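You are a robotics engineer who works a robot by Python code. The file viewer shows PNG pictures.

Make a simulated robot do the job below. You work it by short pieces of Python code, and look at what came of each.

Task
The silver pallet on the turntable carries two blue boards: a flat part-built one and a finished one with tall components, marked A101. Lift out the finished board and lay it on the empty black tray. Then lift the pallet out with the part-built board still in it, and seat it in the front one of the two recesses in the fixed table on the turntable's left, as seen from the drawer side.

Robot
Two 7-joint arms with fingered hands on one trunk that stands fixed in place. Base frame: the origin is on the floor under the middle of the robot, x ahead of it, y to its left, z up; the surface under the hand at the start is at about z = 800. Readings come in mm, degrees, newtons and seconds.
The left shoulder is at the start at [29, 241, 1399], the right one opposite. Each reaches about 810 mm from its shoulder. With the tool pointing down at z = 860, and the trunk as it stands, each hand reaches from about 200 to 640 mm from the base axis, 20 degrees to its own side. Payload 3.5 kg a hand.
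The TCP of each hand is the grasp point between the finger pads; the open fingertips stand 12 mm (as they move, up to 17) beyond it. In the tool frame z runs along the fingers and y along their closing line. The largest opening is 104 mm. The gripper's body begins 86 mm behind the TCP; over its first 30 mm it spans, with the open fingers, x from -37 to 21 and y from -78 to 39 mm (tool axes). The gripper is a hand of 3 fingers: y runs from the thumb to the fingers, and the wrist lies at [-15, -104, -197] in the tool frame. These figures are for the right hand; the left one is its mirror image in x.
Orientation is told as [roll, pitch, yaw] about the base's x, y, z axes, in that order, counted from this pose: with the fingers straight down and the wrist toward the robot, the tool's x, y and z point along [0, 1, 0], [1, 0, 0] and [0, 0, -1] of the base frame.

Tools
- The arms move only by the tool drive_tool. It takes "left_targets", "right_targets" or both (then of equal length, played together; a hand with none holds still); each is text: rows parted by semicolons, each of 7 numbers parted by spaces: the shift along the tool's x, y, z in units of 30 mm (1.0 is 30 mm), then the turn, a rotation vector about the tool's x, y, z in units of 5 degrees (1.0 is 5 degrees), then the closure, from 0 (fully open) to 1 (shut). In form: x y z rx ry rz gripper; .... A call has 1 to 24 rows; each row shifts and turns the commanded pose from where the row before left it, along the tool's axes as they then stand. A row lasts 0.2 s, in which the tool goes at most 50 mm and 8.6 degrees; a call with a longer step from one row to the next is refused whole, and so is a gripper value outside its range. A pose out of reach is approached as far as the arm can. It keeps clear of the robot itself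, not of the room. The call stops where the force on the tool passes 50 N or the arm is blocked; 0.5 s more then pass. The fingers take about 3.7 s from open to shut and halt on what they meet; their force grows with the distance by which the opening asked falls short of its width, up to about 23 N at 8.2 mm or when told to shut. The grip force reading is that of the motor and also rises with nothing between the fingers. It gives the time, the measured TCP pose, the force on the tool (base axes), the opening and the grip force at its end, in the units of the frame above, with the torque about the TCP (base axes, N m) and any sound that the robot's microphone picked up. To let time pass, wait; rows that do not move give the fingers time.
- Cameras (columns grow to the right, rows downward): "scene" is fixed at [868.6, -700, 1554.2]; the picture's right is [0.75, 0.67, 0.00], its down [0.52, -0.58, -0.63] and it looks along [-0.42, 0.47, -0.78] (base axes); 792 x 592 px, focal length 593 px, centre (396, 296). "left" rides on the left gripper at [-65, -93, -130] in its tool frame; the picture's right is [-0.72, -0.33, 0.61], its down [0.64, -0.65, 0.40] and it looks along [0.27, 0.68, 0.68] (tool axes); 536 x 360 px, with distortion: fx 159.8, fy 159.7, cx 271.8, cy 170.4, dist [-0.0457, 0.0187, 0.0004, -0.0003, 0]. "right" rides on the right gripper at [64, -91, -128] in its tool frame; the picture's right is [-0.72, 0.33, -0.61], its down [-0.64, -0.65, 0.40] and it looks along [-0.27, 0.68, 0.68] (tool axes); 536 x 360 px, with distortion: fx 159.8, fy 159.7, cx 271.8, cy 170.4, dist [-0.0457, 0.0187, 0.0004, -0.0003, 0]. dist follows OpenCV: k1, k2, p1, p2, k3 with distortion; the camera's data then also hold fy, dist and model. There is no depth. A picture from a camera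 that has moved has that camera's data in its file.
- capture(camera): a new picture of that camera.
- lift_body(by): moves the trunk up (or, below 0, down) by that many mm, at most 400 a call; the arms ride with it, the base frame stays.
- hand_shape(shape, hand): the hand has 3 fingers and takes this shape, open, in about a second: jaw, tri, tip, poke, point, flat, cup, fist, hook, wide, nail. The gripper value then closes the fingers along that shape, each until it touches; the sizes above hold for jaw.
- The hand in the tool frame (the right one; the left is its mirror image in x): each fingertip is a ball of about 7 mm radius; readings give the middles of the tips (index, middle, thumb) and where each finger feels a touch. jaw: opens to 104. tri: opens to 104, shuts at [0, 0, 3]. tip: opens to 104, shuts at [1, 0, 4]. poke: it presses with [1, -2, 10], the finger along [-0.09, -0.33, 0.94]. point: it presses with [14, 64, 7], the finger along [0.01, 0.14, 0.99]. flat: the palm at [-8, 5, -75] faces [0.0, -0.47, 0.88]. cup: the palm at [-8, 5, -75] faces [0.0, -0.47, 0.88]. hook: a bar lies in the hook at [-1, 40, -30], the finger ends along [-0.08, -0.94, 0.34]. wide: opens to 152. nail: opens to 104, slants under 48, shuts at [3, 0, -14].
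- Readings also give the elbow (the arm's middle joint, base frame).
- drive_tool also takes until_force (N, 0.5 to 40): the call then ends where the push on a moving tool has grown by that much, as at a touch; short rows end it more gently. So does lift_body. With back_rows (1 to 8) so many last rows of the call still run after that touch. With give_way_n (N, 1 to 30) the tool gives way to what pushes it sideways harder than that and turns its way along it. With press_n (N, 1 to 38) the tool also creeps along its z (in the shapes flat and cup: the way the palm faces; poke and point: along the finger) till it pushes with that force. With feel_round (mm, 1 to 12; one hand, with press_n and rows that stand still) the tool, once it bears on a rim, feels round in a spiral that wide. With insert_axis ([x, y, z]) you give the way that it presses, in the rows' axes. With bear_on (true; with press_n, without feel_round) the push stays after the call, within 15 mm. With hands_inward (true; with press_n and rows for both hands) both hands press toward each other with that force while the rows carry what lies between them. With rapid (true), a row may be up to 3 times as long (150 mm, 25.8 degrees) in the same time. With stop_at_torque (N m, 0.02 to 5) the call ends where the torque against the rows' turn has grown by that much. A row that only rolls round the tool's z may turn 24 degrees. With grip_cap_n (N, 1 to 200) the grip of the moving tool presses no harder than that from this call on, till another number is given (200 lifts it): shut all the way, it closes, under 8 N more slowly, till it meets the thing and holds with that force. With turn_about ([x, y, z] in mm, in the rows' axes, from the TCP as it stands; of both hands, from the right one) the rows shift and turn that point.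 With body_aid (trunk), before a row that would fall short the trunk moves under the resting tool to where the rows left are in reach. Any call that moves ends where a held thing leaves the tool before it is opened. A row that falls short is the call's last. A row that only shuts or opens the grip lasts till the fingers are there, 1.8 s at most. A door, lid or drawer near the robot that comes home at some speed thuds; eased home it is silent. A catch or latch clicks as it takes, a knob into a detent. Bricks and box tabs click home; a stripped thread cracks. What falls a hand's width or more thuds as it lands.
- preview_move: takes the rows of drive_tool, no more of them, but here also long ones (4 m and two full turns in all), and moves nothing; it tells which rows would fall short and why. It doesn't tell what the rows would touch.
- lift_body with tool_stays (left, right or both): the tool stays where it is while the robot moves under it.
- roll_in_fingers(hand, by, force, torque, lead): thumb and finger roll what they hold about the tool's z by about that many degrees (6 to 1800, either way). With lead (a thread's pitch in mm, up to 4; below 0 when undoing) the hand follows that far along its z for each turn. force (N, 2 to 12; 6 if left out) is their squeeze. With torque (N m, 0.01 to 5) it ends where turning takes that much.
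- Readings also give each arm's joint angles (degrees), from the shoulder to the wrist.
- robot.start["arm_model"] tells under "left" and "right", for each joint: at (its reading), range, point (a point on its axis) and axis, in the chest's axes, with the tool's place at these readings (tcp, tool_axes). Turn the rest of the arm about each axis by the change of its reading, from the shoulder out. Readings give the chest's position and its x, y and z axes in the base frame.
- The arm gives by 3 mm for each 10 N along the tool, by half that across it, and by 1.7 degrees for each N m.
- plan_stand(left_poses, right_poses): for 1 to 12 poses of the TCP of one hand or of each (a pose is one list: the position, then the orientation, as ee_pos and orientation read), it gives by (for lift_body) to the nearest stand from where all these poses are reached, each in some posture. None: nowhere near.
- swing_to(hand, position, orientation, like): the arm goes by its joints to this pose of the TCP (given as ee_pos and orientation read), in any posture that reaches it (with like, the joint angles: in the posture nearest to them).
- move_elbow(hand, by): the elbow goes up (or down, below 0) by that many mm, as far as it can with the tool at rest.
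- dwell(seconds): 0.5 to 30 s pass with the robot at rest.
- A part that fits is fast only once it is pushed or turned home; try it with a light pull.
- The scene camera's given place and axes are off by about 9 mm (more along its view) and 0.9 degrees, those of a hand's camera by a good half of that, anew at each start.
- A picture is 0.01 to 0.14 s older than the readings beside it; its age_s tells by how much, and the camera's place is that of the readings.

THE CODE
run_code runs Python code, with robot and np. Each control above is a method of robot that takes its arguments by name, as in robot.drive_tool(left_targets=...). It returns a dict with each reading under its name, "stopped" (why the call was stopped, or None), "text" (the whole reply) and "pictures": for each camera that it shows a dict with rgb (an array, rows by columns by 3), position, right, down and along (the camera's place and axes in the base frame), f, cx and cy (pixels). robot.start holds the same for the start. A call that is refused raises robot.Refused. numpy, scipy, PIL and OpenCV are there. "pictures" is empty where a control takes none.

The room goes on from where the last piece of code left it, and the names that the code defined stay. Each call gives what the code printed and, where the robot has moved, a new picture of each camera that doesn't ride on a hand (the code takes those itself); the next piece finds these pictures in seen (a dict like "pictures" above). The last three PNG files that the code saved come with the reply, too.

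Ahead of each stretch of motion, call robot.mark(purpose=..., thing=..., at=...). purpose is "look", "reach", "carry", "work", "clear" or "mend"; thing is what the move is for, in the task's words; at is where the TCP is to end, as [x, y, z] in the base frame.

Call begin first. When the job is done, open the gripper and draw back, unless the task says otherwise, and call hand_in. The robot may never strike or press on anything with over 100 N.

Request:
begin()

```text
The code runs in /workdir/runs/start0.
clock: 0.0
left_ee_pos: [344.6, -40.3, 1069.3]
left_orientation: [0.0, 0.0, 0.0]
left_contact_force: [0.7, -0.5, -0.7]
left_wrist_torque: [-0.02, -0.02, -0.03]
left_grip_width: 103.7
left_grasp_force: 0.0
left_shape: jaw
left_fingertips: [[-5.9, 57.7, 3.6], [10.9, 58.9, 4.1], [0.4, -58.8, 2.2]]
left_joint angles: [18.5, -5.9, -56.5, 114.0, -20.5, -106.4, 48.3]
left_elbow: [127.9, 185.0, 1116.1]
right_ee_pos: [348.9, -422.9, 1082.0]
right_orientation: [-0.1, 0.2, 0.1]
right_contact_force: [0.2, -0.3, 0.5]
right_wrist_torque: [0.0, -0.02, 0.02]
right_grip_width: 103.4
right_grasp_force: 0.1
right_shape: jaw
right_fingertips: [[5.5, 57.7, 2.9], [-11.3, 59.5, 4.3], [0.1, -59.5, 2.5]]
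right_joint angles: [-38.1, 66.2, 26.3, 125.7, 49.7, -54.9, 28.2]
right_elbow: [-22.7, -521.0, 1299.4]
trunk travel left (down, up): [-494.0, 260.0]
chest position: [9.5, 1.3, 1400.5]
chest axes: [[0.9997, 0.0002, -0.0244], [-0.0002, 1.0, 0.0], [0.0244, 0.0, 0.9997]]
at 0 s; pictures: scene
```

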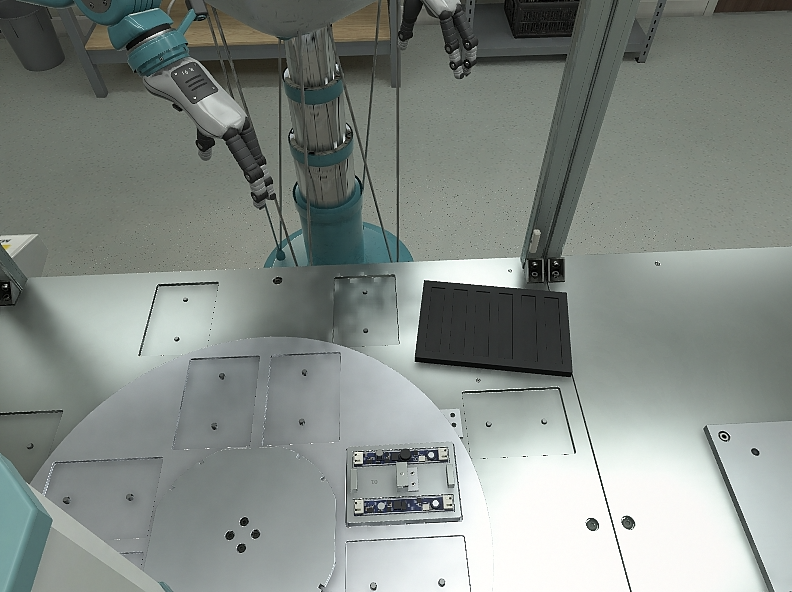

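```python
from PIL import Image
import cv2
print(robot.start.keys())
for k,v in robot.start.items():
    if k not in('pictures','text'): print(k,v)
P={}
for c in ['scene','left','right']:
    r=robot.capture(camera=c)
    p=r['pictures'][c]; P[c]=p
    print(c,{k:v for k,v in p.items() if k!='rgb'})
Image.fromarray(P['scene']['rgb']).resize((1584,1184),Image.LANCZOS).save('s.png')
Image.fromarray(P['left']['rgb']).resize((1072,720),Image.LANCZOS).save('l.png')
Image.fromarray(P['right']['rgb']).resize((1072,720),Image.LANCZOS).save('r.png')
```

```text
dict_keys(['stopped', 'text', 'clock', 'left_ee_pos', 'left_orientation', 'left_contact_force', 'left_wrist_torque', 'left_grip_width', 'left_grasp_force', 'left_shape', 'left_fingertips', 'left_joint angles', 'left_elbow', 'right_ee_pos', 'right_orientation', 'right_contact_force', 'right_wrist_torque', 'right_grip_width', 'right_grasp_force', 'right_shape', 'right_fingertips', 'right_joint angles', 'right_elbow', 'trunk travel left (down, up)', 'chest position', 'chest axes', 'pictures', 'arm_model'])
stopped None
clock 0.0
left_ee_pos [344.6, -40.3, 1069.3]
left_orientation [0.0, 0.0, 0.0]
left_contact_force [0.7, -0.5, -0.7]
left_wrist_torque [-0.02, -0.02, -0.03]
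left_grip_width 103.7
left_grasp_force 0.0
left_shape jaw
left_fingertips [[-5.9, 57.7, 3.6], [10.9, 58.9, 4.1], [0.4, -58.8, 2.2]]
left_joint angles [18.5, -5.9, -56.5, 114.0, -20.5, -106.4, 48.3]
left_elbow [127.9, 185.0, 1116.1]
right_ee_pos [348.9, -422.9, 1082.0]
right_orientation [-0.1, 0.2, 0.1]
right_contact_force [0.2, -0.3, 0.5]
right_wrist_torque [0.0, -0.02, 0.02]
right_grip_width 103.4
right_grasp_force 0.1
right_shape jaw
right_fingertips [[5.5, 57.7, 2.9], [-11.3, 59.5, 4.3], [0.1, -59.5, 2.5]]
right_joint angles [-38.1, 66.2, 26.3, 125.7, 49.7, -54.9, 28.2]
right_elbow [-22.7, -521.0, 1299.4]
trunk travel left (down, up) [-494.0, 260.0]
chest position [9.5, 1.3, 1400.5]
chest axes [[0.9997, 0.0002, -0.0244], [-0.0002, 1.0, 0.0], [0.0244, 0.0, 0.9997]]
arm_model {'left': {'at': [18.54, -5.87, -56.46, 114.01, -20.52, -106.43, 48.27], 'range': [[-66.0, 170.0], [-23.0, 147.0], [-147.0, 147.0], [2.0, 144.0], [-164.0, 164.0], [-115.0, 115.0], [-172.0, 172.0]], 'point': [[20.0, 173.5, 0.0], [20.0, 240.5, 0.0], [48.6, 231.3, -85.3], [129.7, 185.8, -277.1], [172.7, 109.7, -243.8], [234.3, -25.8, -126.7], [268.4, -25.8, -169.9]], 'axis': [[0.0, -1.0, 0.0], [0.9481, 0.0, 0.318], [-0.3164, 0.1023, 0.9431], [-0.8082, -0.5495, -0.2115], [-0.3249, 0.7158, -0.6181], [-0.5848, -0.6657, -0.4635], [-0.621, -0.0002, 0.7838]], 'slides': [False, False, False, False, False, False, False], 'tcp': [343.5, -40.9, -321.4], 'tool_axes': [[-0.0001, 1.0, 0.0001], [0.9997, 0.0001, 0.0242], [0.0242, 0.0001, -0.9997]]}, 'right': {'at': [-38.06, 66.16, 26.34, 125.66, 49.7, -54.86, 28.18], 'range': [[-66.0, 170.0], [-23.0, 147.0], [-147.0, 147.0], [2.0, 144.0], [-164.0, 164.0], [-115.0, 115.0], [-172.0, 172.0]], 'point': [[20.0, -173.5, 0.0], [20.0, -240.5, 0.0], [-2.5, -323.3, -28.8], [-27.7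, -521.6, -102.7], [64.6, -511.4, -114.3], [239.1, -438.0, -115.0], [273.3, -438.0, -158.1]], 'axis': [[0.0, -1.0, 0.0], [-0.7874, 0.0, 0.6165], [-0.2491, -0.9147, -0.3182], [0.156, -0.3622, 0.919], [0.9218, 0.3876, -0.0037], [0.3715, -0.8808, 0.2936], [0.6209, 0.0006, -0.7839]], 'slides': [False, False, False, False, False, False, False], 'tcp': [348.3, -422.8, -309.7], 'tool_axes': [[-0.0016, 1.0, -0.0004], [0.9997, 0.0016, 0.0242], [0.0242, -0.0004, -0.9997]]}}
scene {'position': array([ 868.6, -700. , 1554.2]), 'right': array([0.7457, 0.6663, 0.    ]), 'down': array([ 0.5179, -0.5795, -0.6292]), 'along': array([-0.4193,  0.4692, -0.7772]), 'f': 592.6, 'cx': 396.0, 'cy': 296.0, 'age_s': 0.016}
left {'position': array([ 251.5, -104.8, 1199.7]), 'right': array([-0.3274, -0.7189, -0.6133]), 'down': array([-0.6528,  0.6413, -0.4033]), 'along': array([ 0.6832,  0.2683, -0.6792]), 'f': 159.8, 'cx': 271.8, 'cy': 170.4, 'fy': 159.7, 'dist': array([-0.0457,  0.0187,  0.0004, -0.0003,  0.    ]), 'model': 'radial', 'age_s': 0.024}
right {'position': array([ 258.2, -360. , 1209.2]), 'right': array([ 0.3271, -0.7178,  0.6147]), 'down': array([-0.6513, -0.6425, -0.4037]), 'along': array([ 0.6847, -0.2683, -0.6776]), 'f': 159.8, 'cx': 271.8, 'cy': 170.4, 'fy': 159.7, 'dist': array([-0.0457,  0.0187,  0.0004, -0.0003,  0.    ]), 'model': 'radial', 'age_s': 0.038}
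at 0 s; pictures: s.png, l.png, r.png
```

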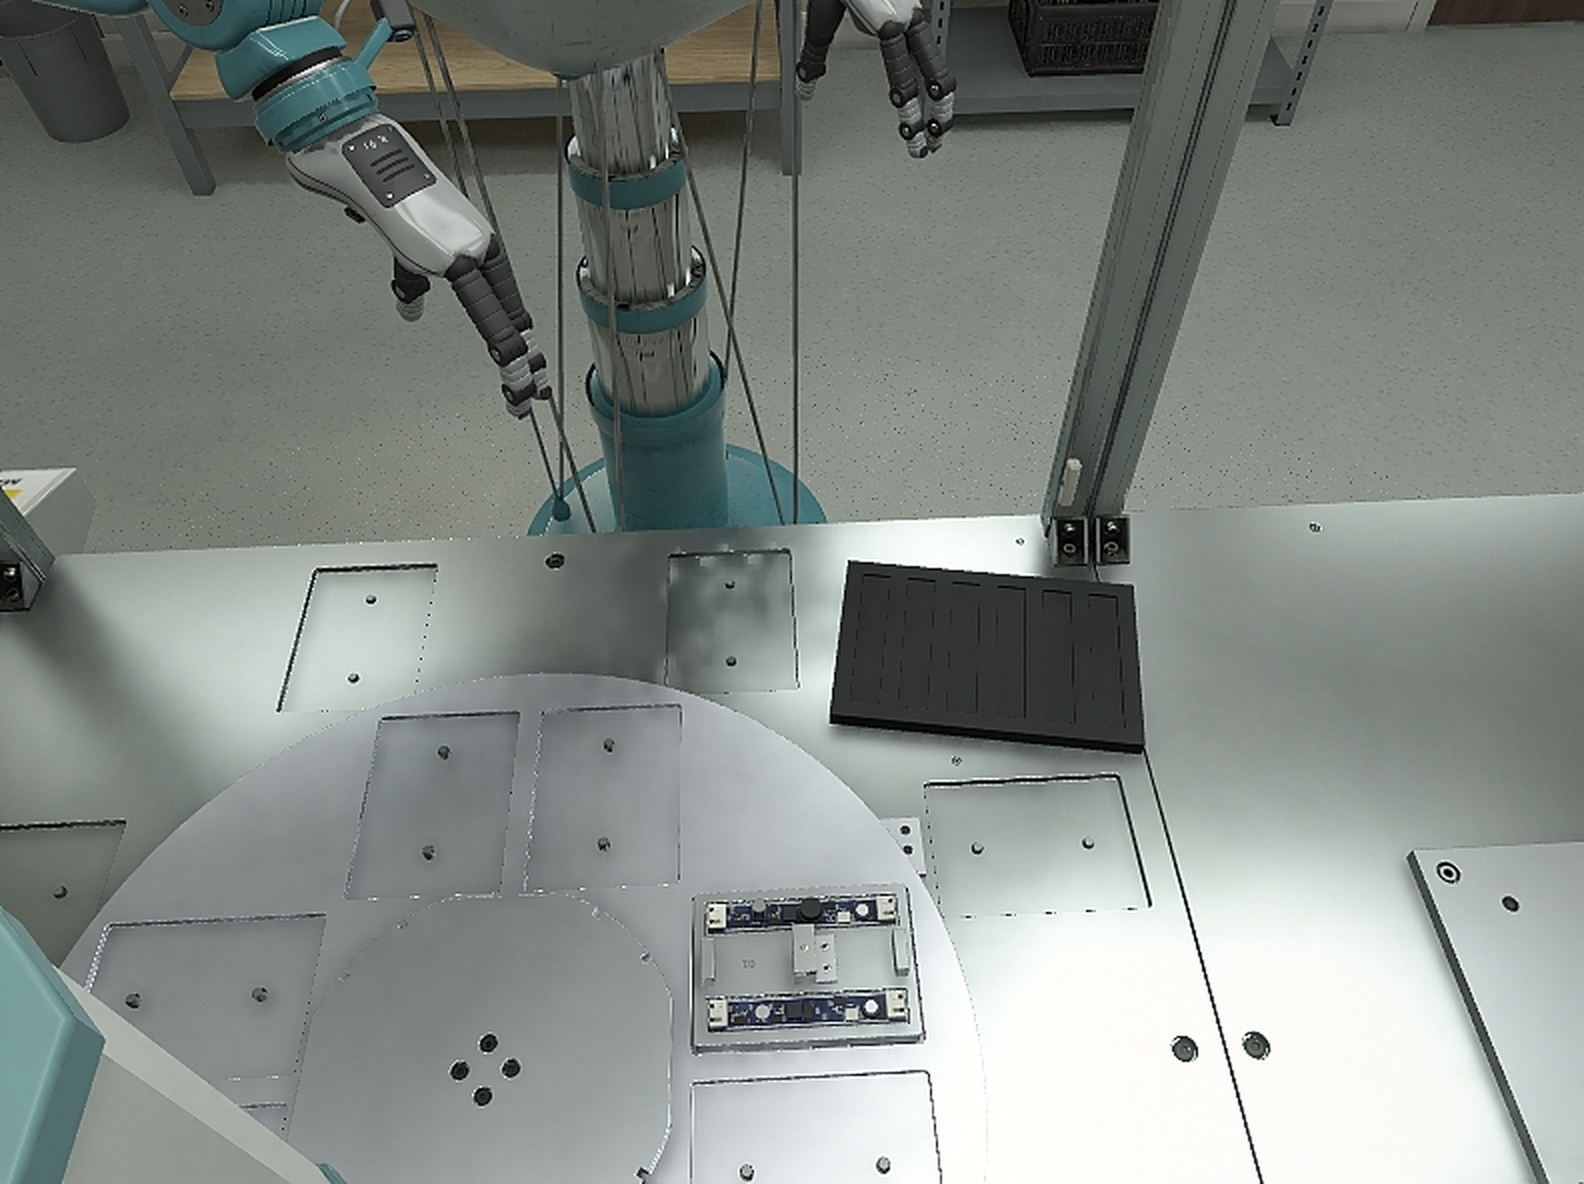

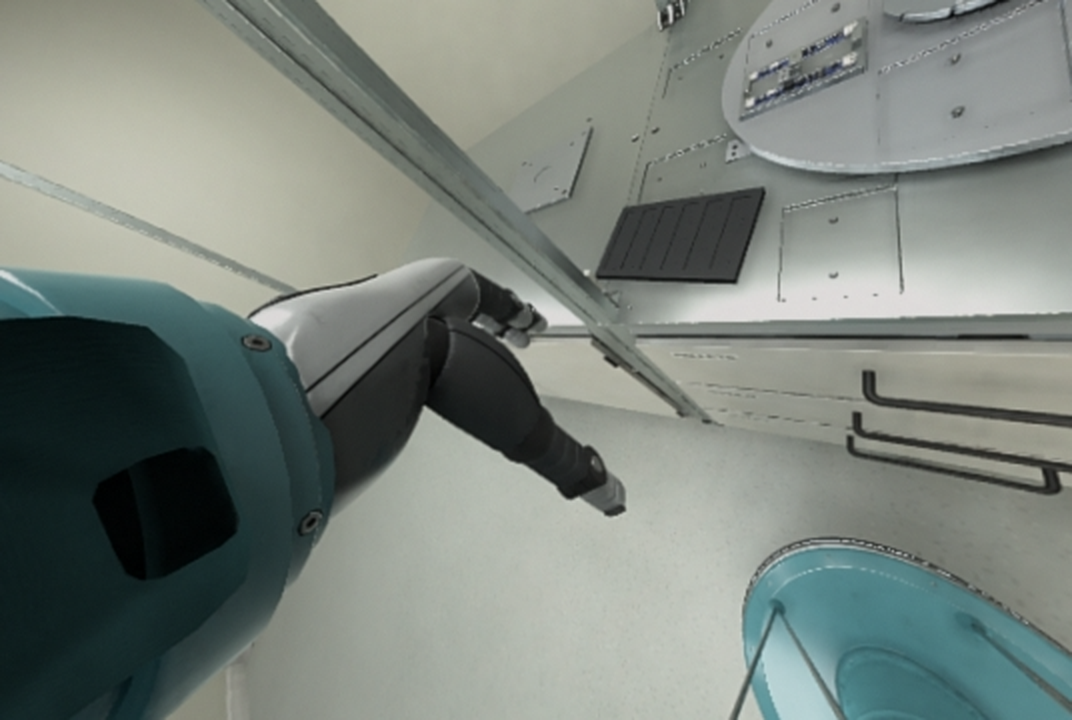

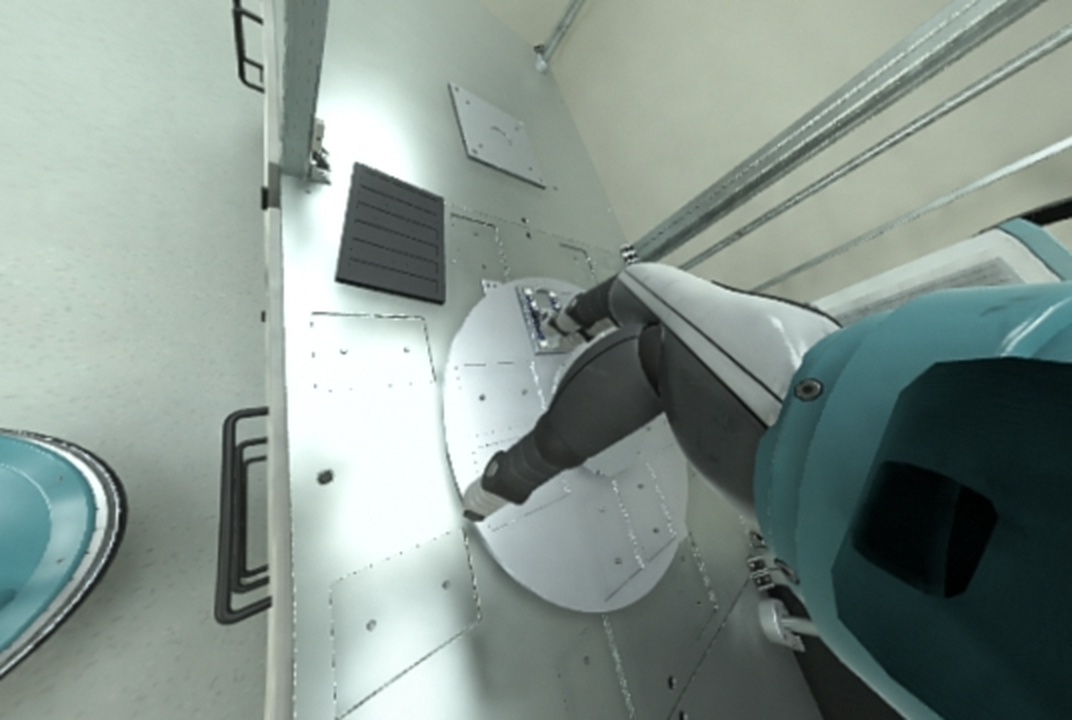

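```python
def ray(p,u,v):
    if 'dist' in p:
        K=np.array([[p['f'],0,p['cx']],[0,p['fy'],p['cy']],[0,0,1]])
        xy=cv2.undistortPointsIter(np.array([[[u,v]]],float),K,np.array(p['dist']),None,None,(3,100,1e-9))[0,0]
    else: xy=[(u-p['cx'])/p['f'],(v-p['cy'])/p['f']]
    d=p['right']*xy[0]+p['down']*xy[1]+p['along']
    return d/np.linalg.norm(d)
def hit(p,u,v,z):
    d=ray(p,u,v); t=(z-p['position'][2])/d[2]; return p['position']+t*d
def proj(p,X):
    X=np.asarray(X,float); D=X-p['position']
    z=D@p['along']; x=D@p['right']/z; y=D@p['down']/z
    if 'dist' in p:
        k1,k2,p1,p2,k3=p['dist']; r2=x*x+y*y; g=1+k1*r2+k2*r2*r2+k3*r2**3
        x,y=x*g+2*p1*x*y+p2*(r2+2*x*x),y*g+p1*(r2+2*y*y)+2*p2*x*y
        return np.stack([p['cx']+p['f']*x,p['cy']+p['fy']*y],-1)
    return np.stack([p['cx']+p['f']*x,p['cy']+p['f']*y],-1)
def tri(obs):
    A=np.zeros((3,3));b=np.zeros(3)
    for p,u,v in obs:
        d=ray(p,u,v);M=np.eye(3)-np.outer(d,d);A+=M;b+=M@p['position']
    X=np.linalg.solve(A,b)
    return X,[np.round(proj(p,X)-[u,v],1) for p,u,v in obs]
def avg(c,n=8):
    ps=[robot.capture(camera=c)['pictures'][c] for i in range(n)]
    p=dict(ps[-1]); p['rgb']=np.mean([q['rgb'].astype(float) for q in ps],0).round().astype(np.uint8); return p
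def crop(p,x0,y0,x1,y1,s,name,grid=True):
    im=p['rgb'][y0:y1,x0:x1]
    im=cv2.resize(im,None,fx=s,fy=s,interpolation=cv2.INTER_CUBIC).copy()
    if grid:
        for x in range((x0+9)//10*10,x1,10):
            X=int((x-x0+.5)*s); cv2.line(im,(X,0),(X,8),(255,0,0),1); cv2.putText(im,str(x),(X-12,20),0,0.35,(255,0,0),1)
        for y in range((y0+9)//10*10,y1,10):
            Y=int((y-y0+.5)*s); cv2.line(im,(0,Y),(8,Y),(255,0,0),1); cv2.putText(im,str(y),(10,Y+4),0,0.35,(255,0,0),1)
    Image.fromarray(im).save(name)
S0=avg('scene');L0=avg('left');R0=avg('right')
print(np.abs(S0['rgb'].astype(int)-P['scene']['rgb']).mean())
crop(S0,335,430,475,535,10,'a.png')
crop(L0,350,0,450,75,12,'b.png')
crop(S0,400,265,600,475,6,'c.png')
```

```text
0.6051804645554646
at 0 s; pictures: a.png, b.png, c.png
```

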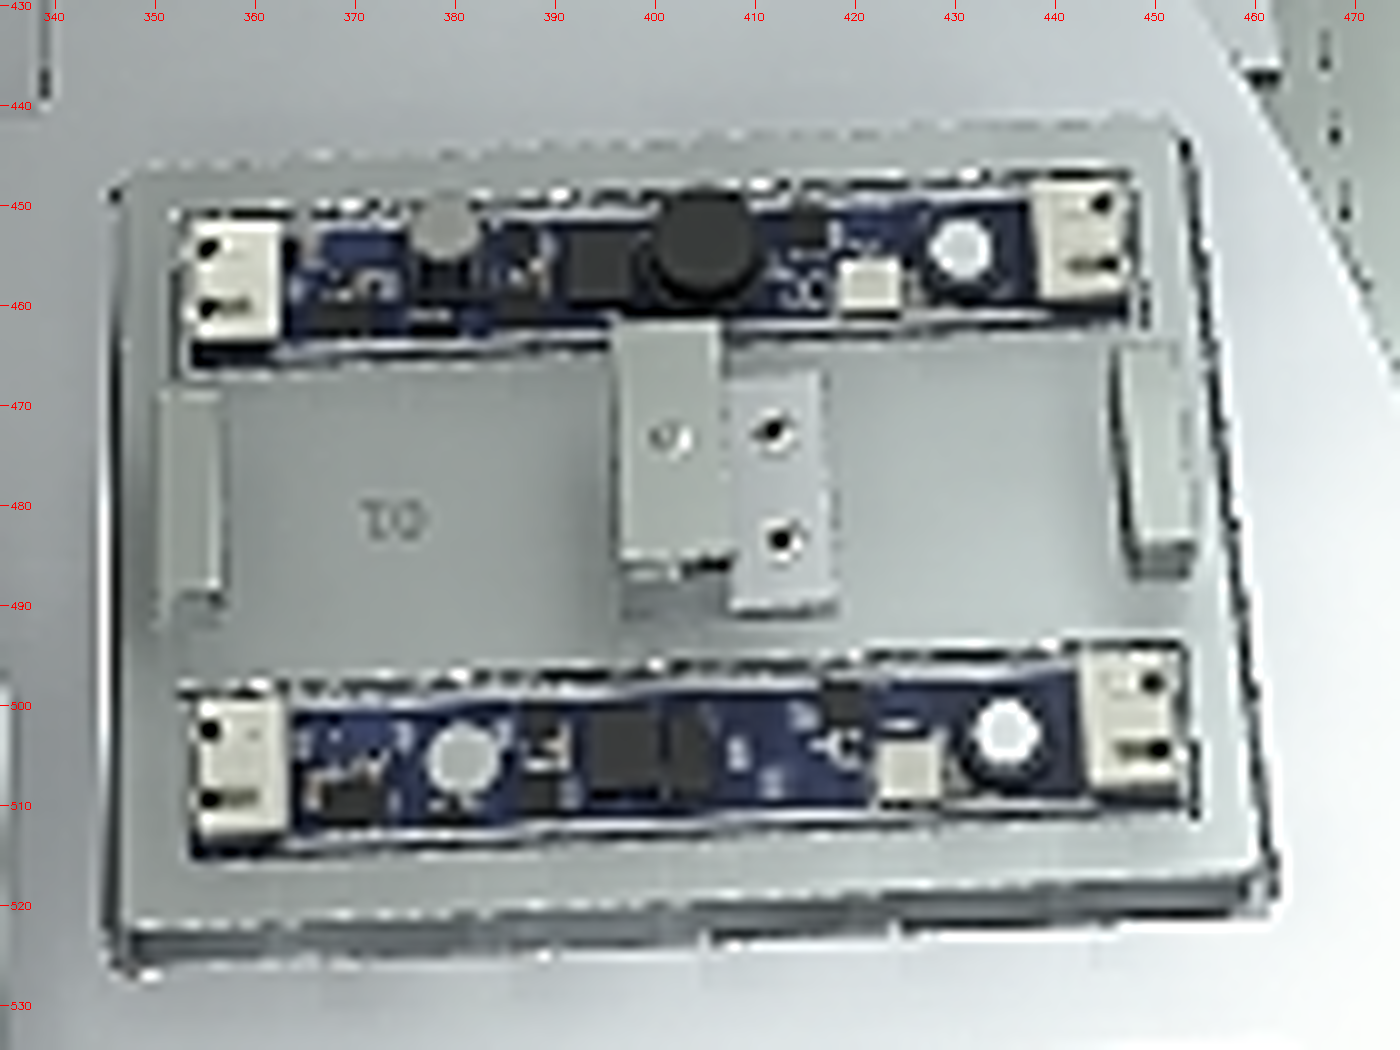

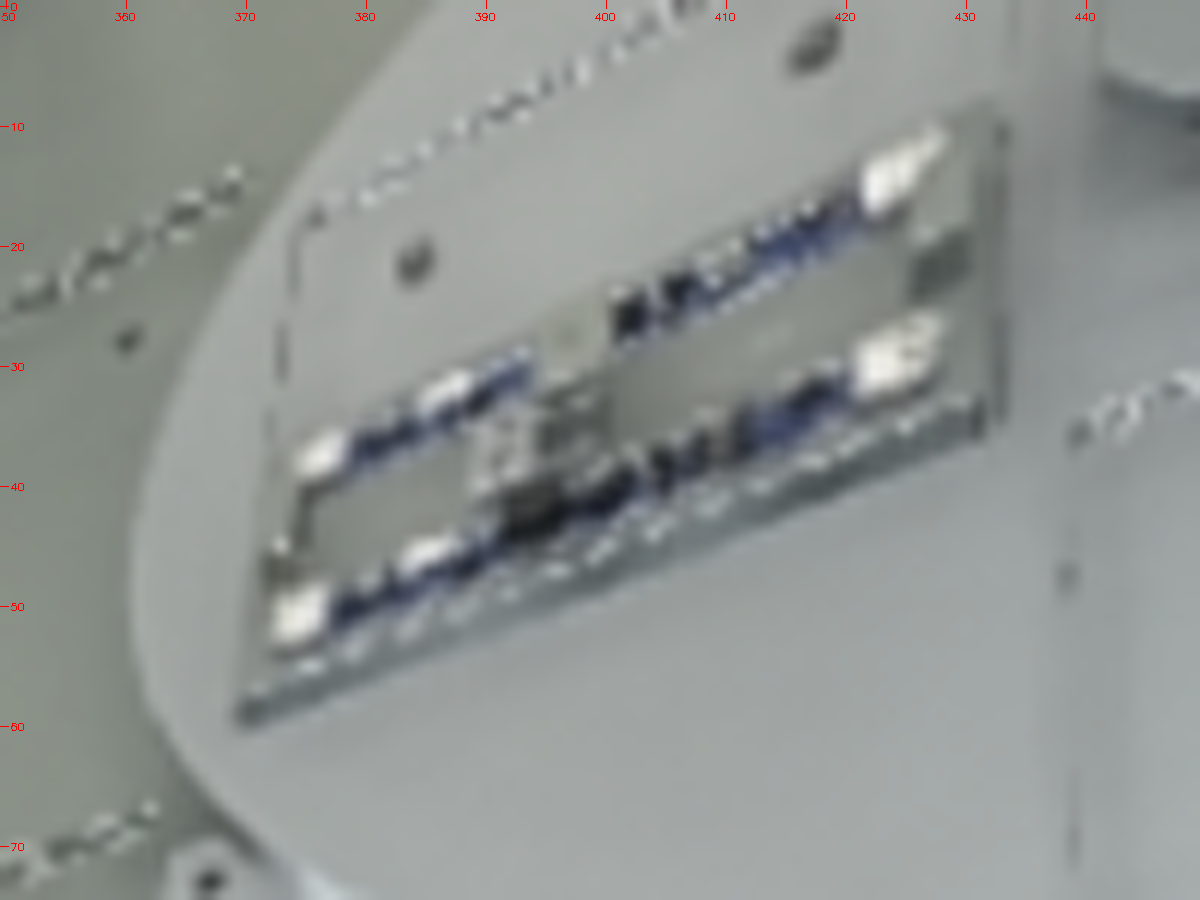

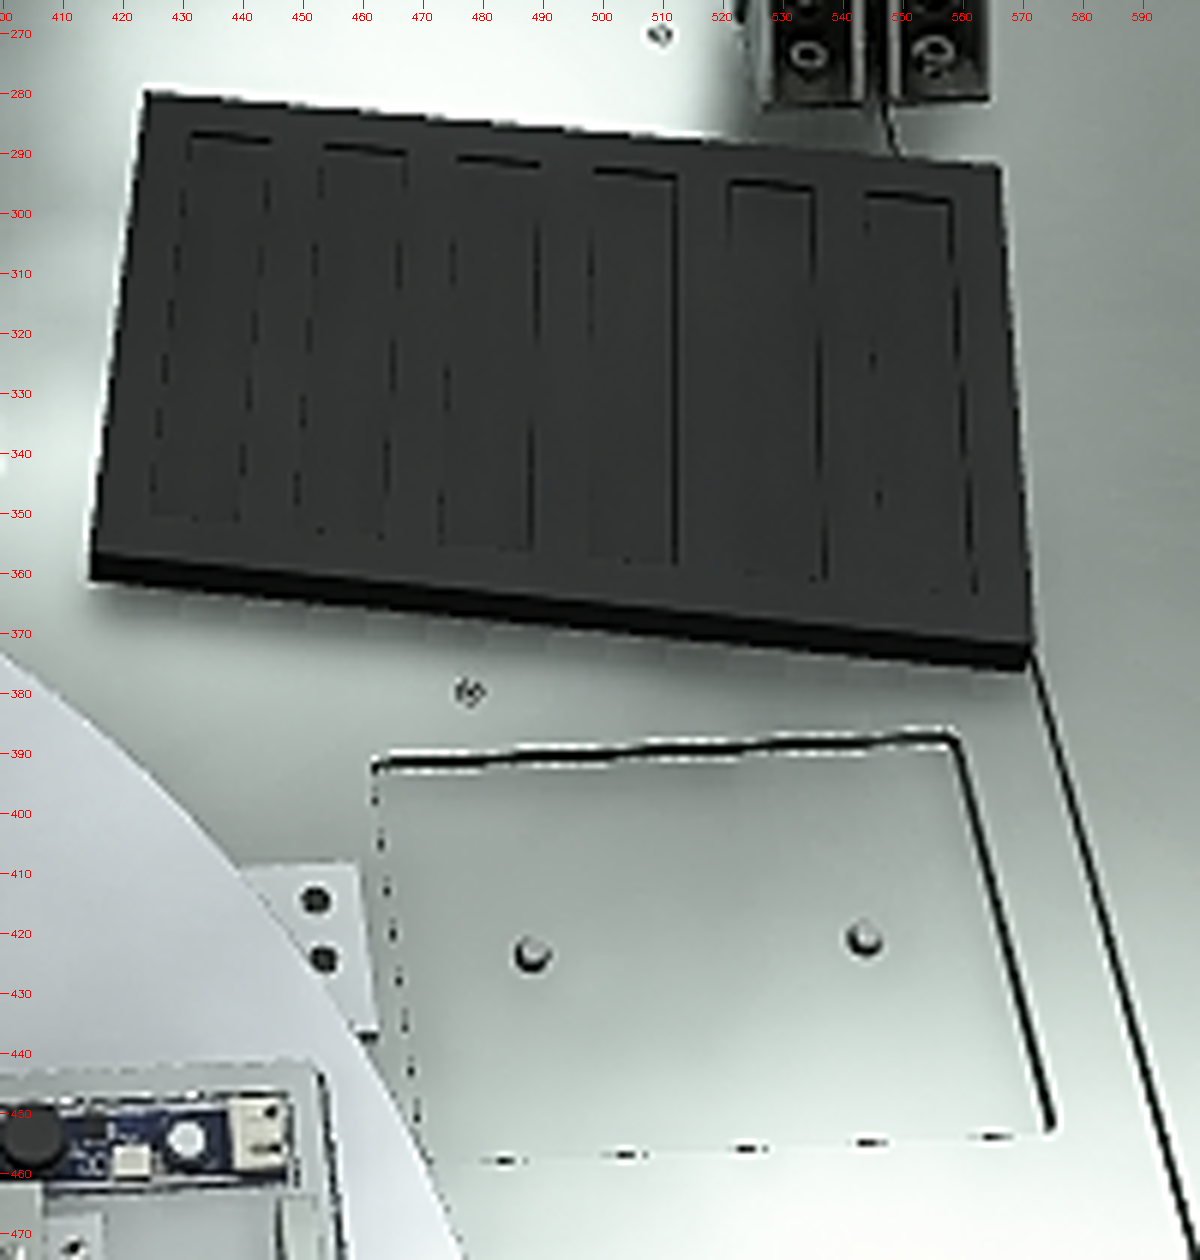

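```python
crop(L0,280,0,500,175,6,'a.png')
crop(R0,140,60,330,240,7,'b.png')
crop(R0,140,220,400,360,6,'c.png')
```

```text
at 0 s; pictures: a.png, b.png, c.png
```

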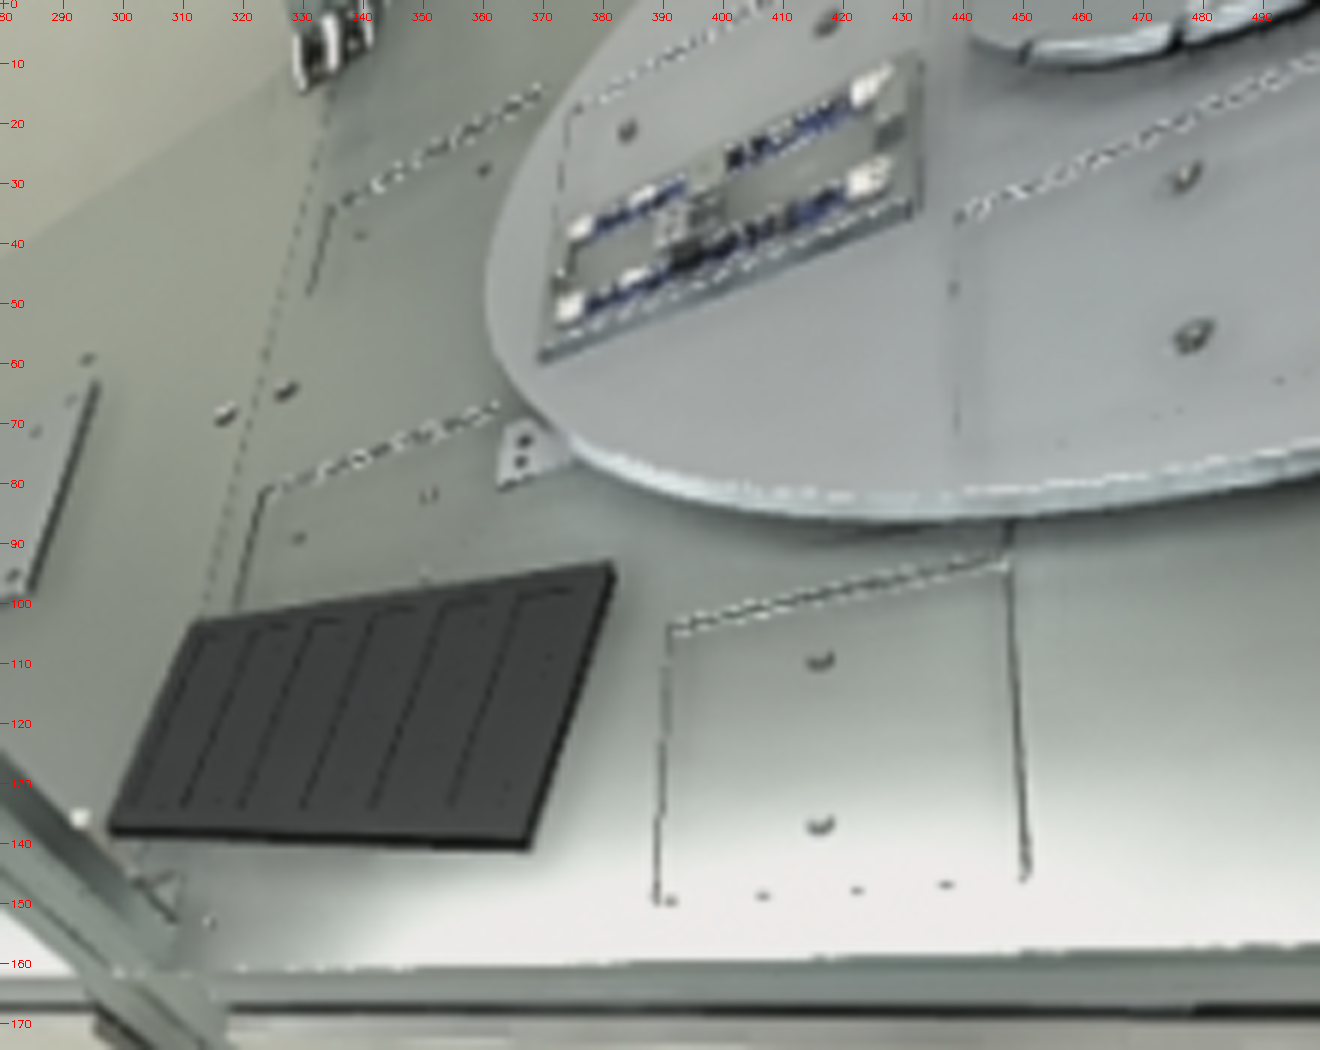

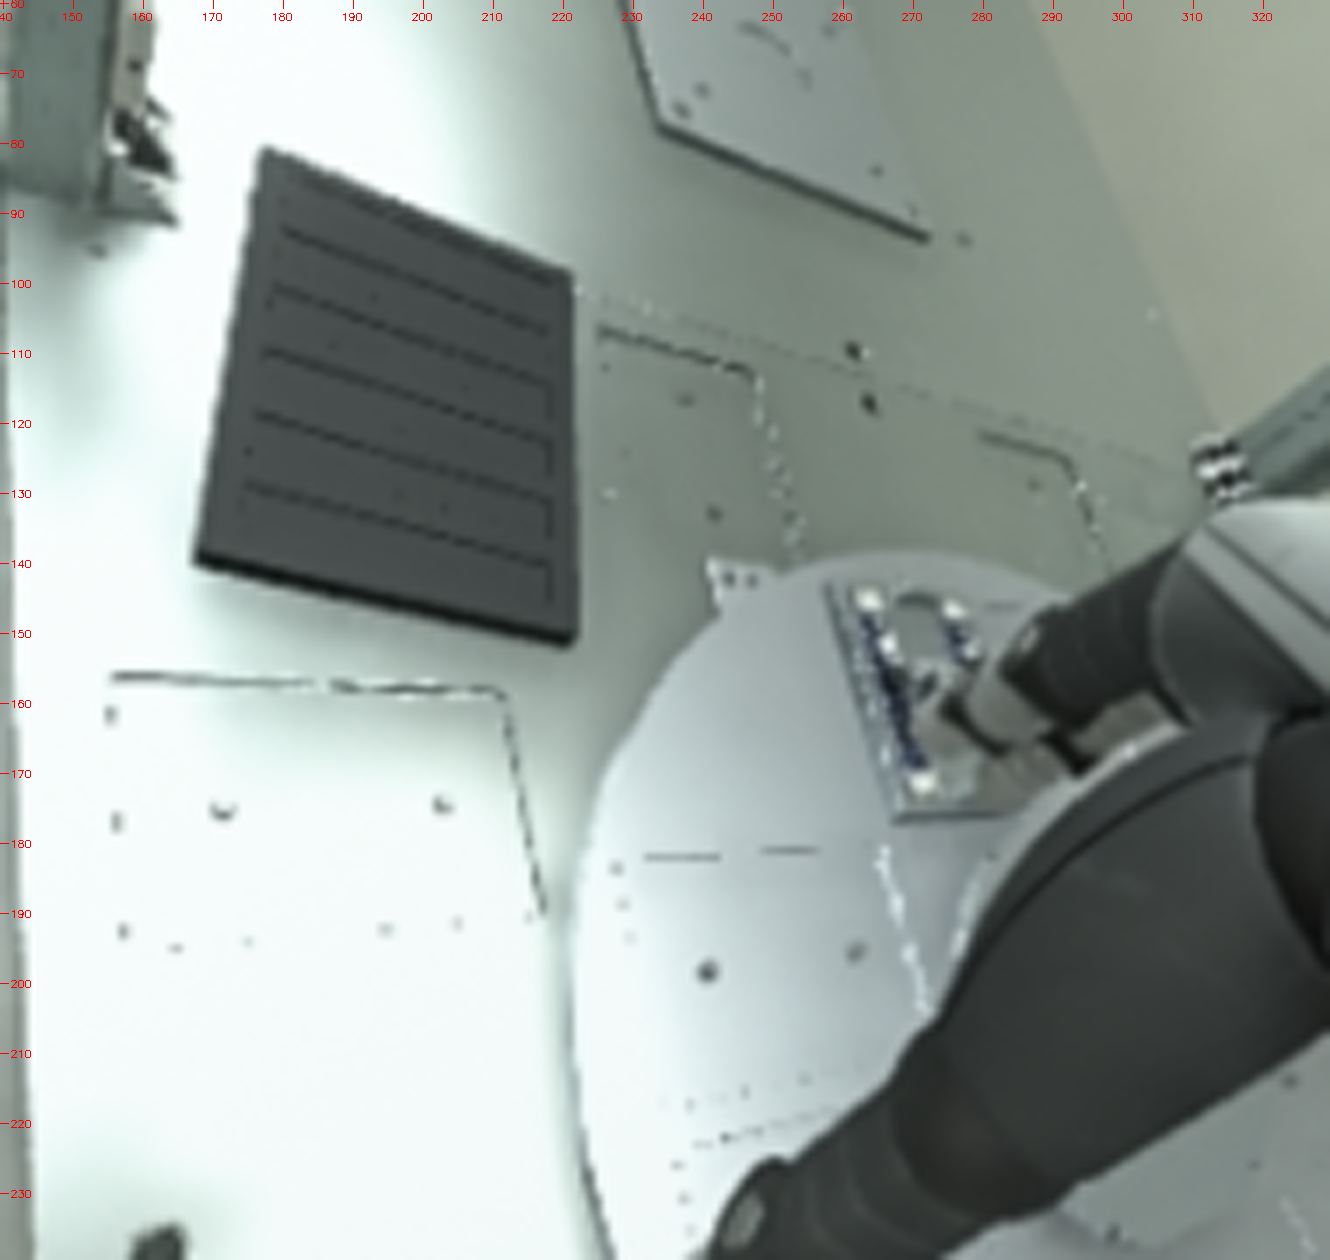

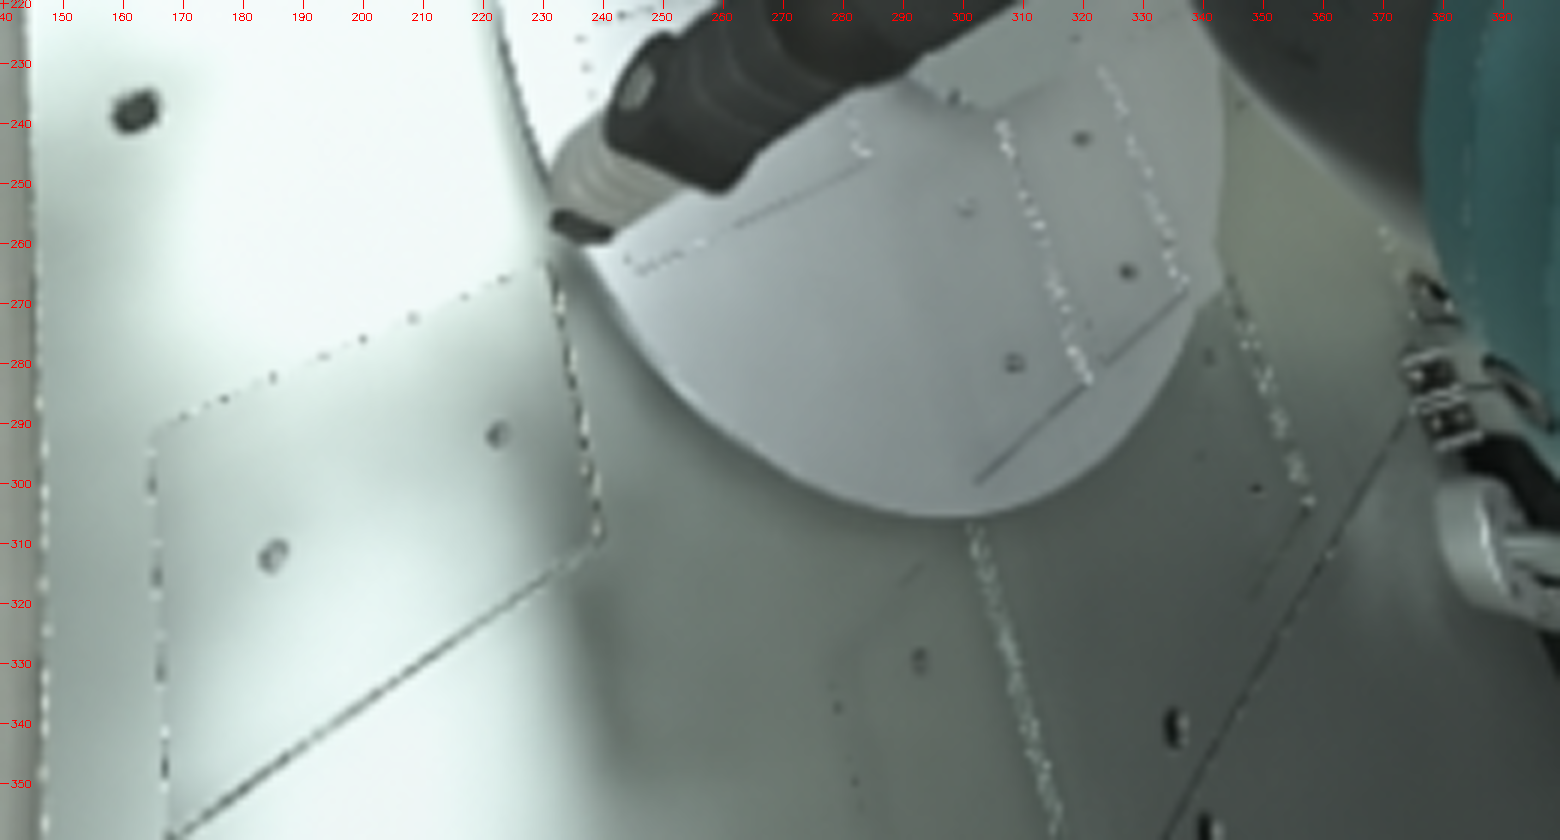

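```python
crop(S0,130,260,410,460,5,'a.png')
crop(S0,330,400,792,592,3,'b.png')
crop(S0,120,0,500,220,4,'c.png')
```

```text
at 0 s; pictures: a.png, b.png, c.png
```

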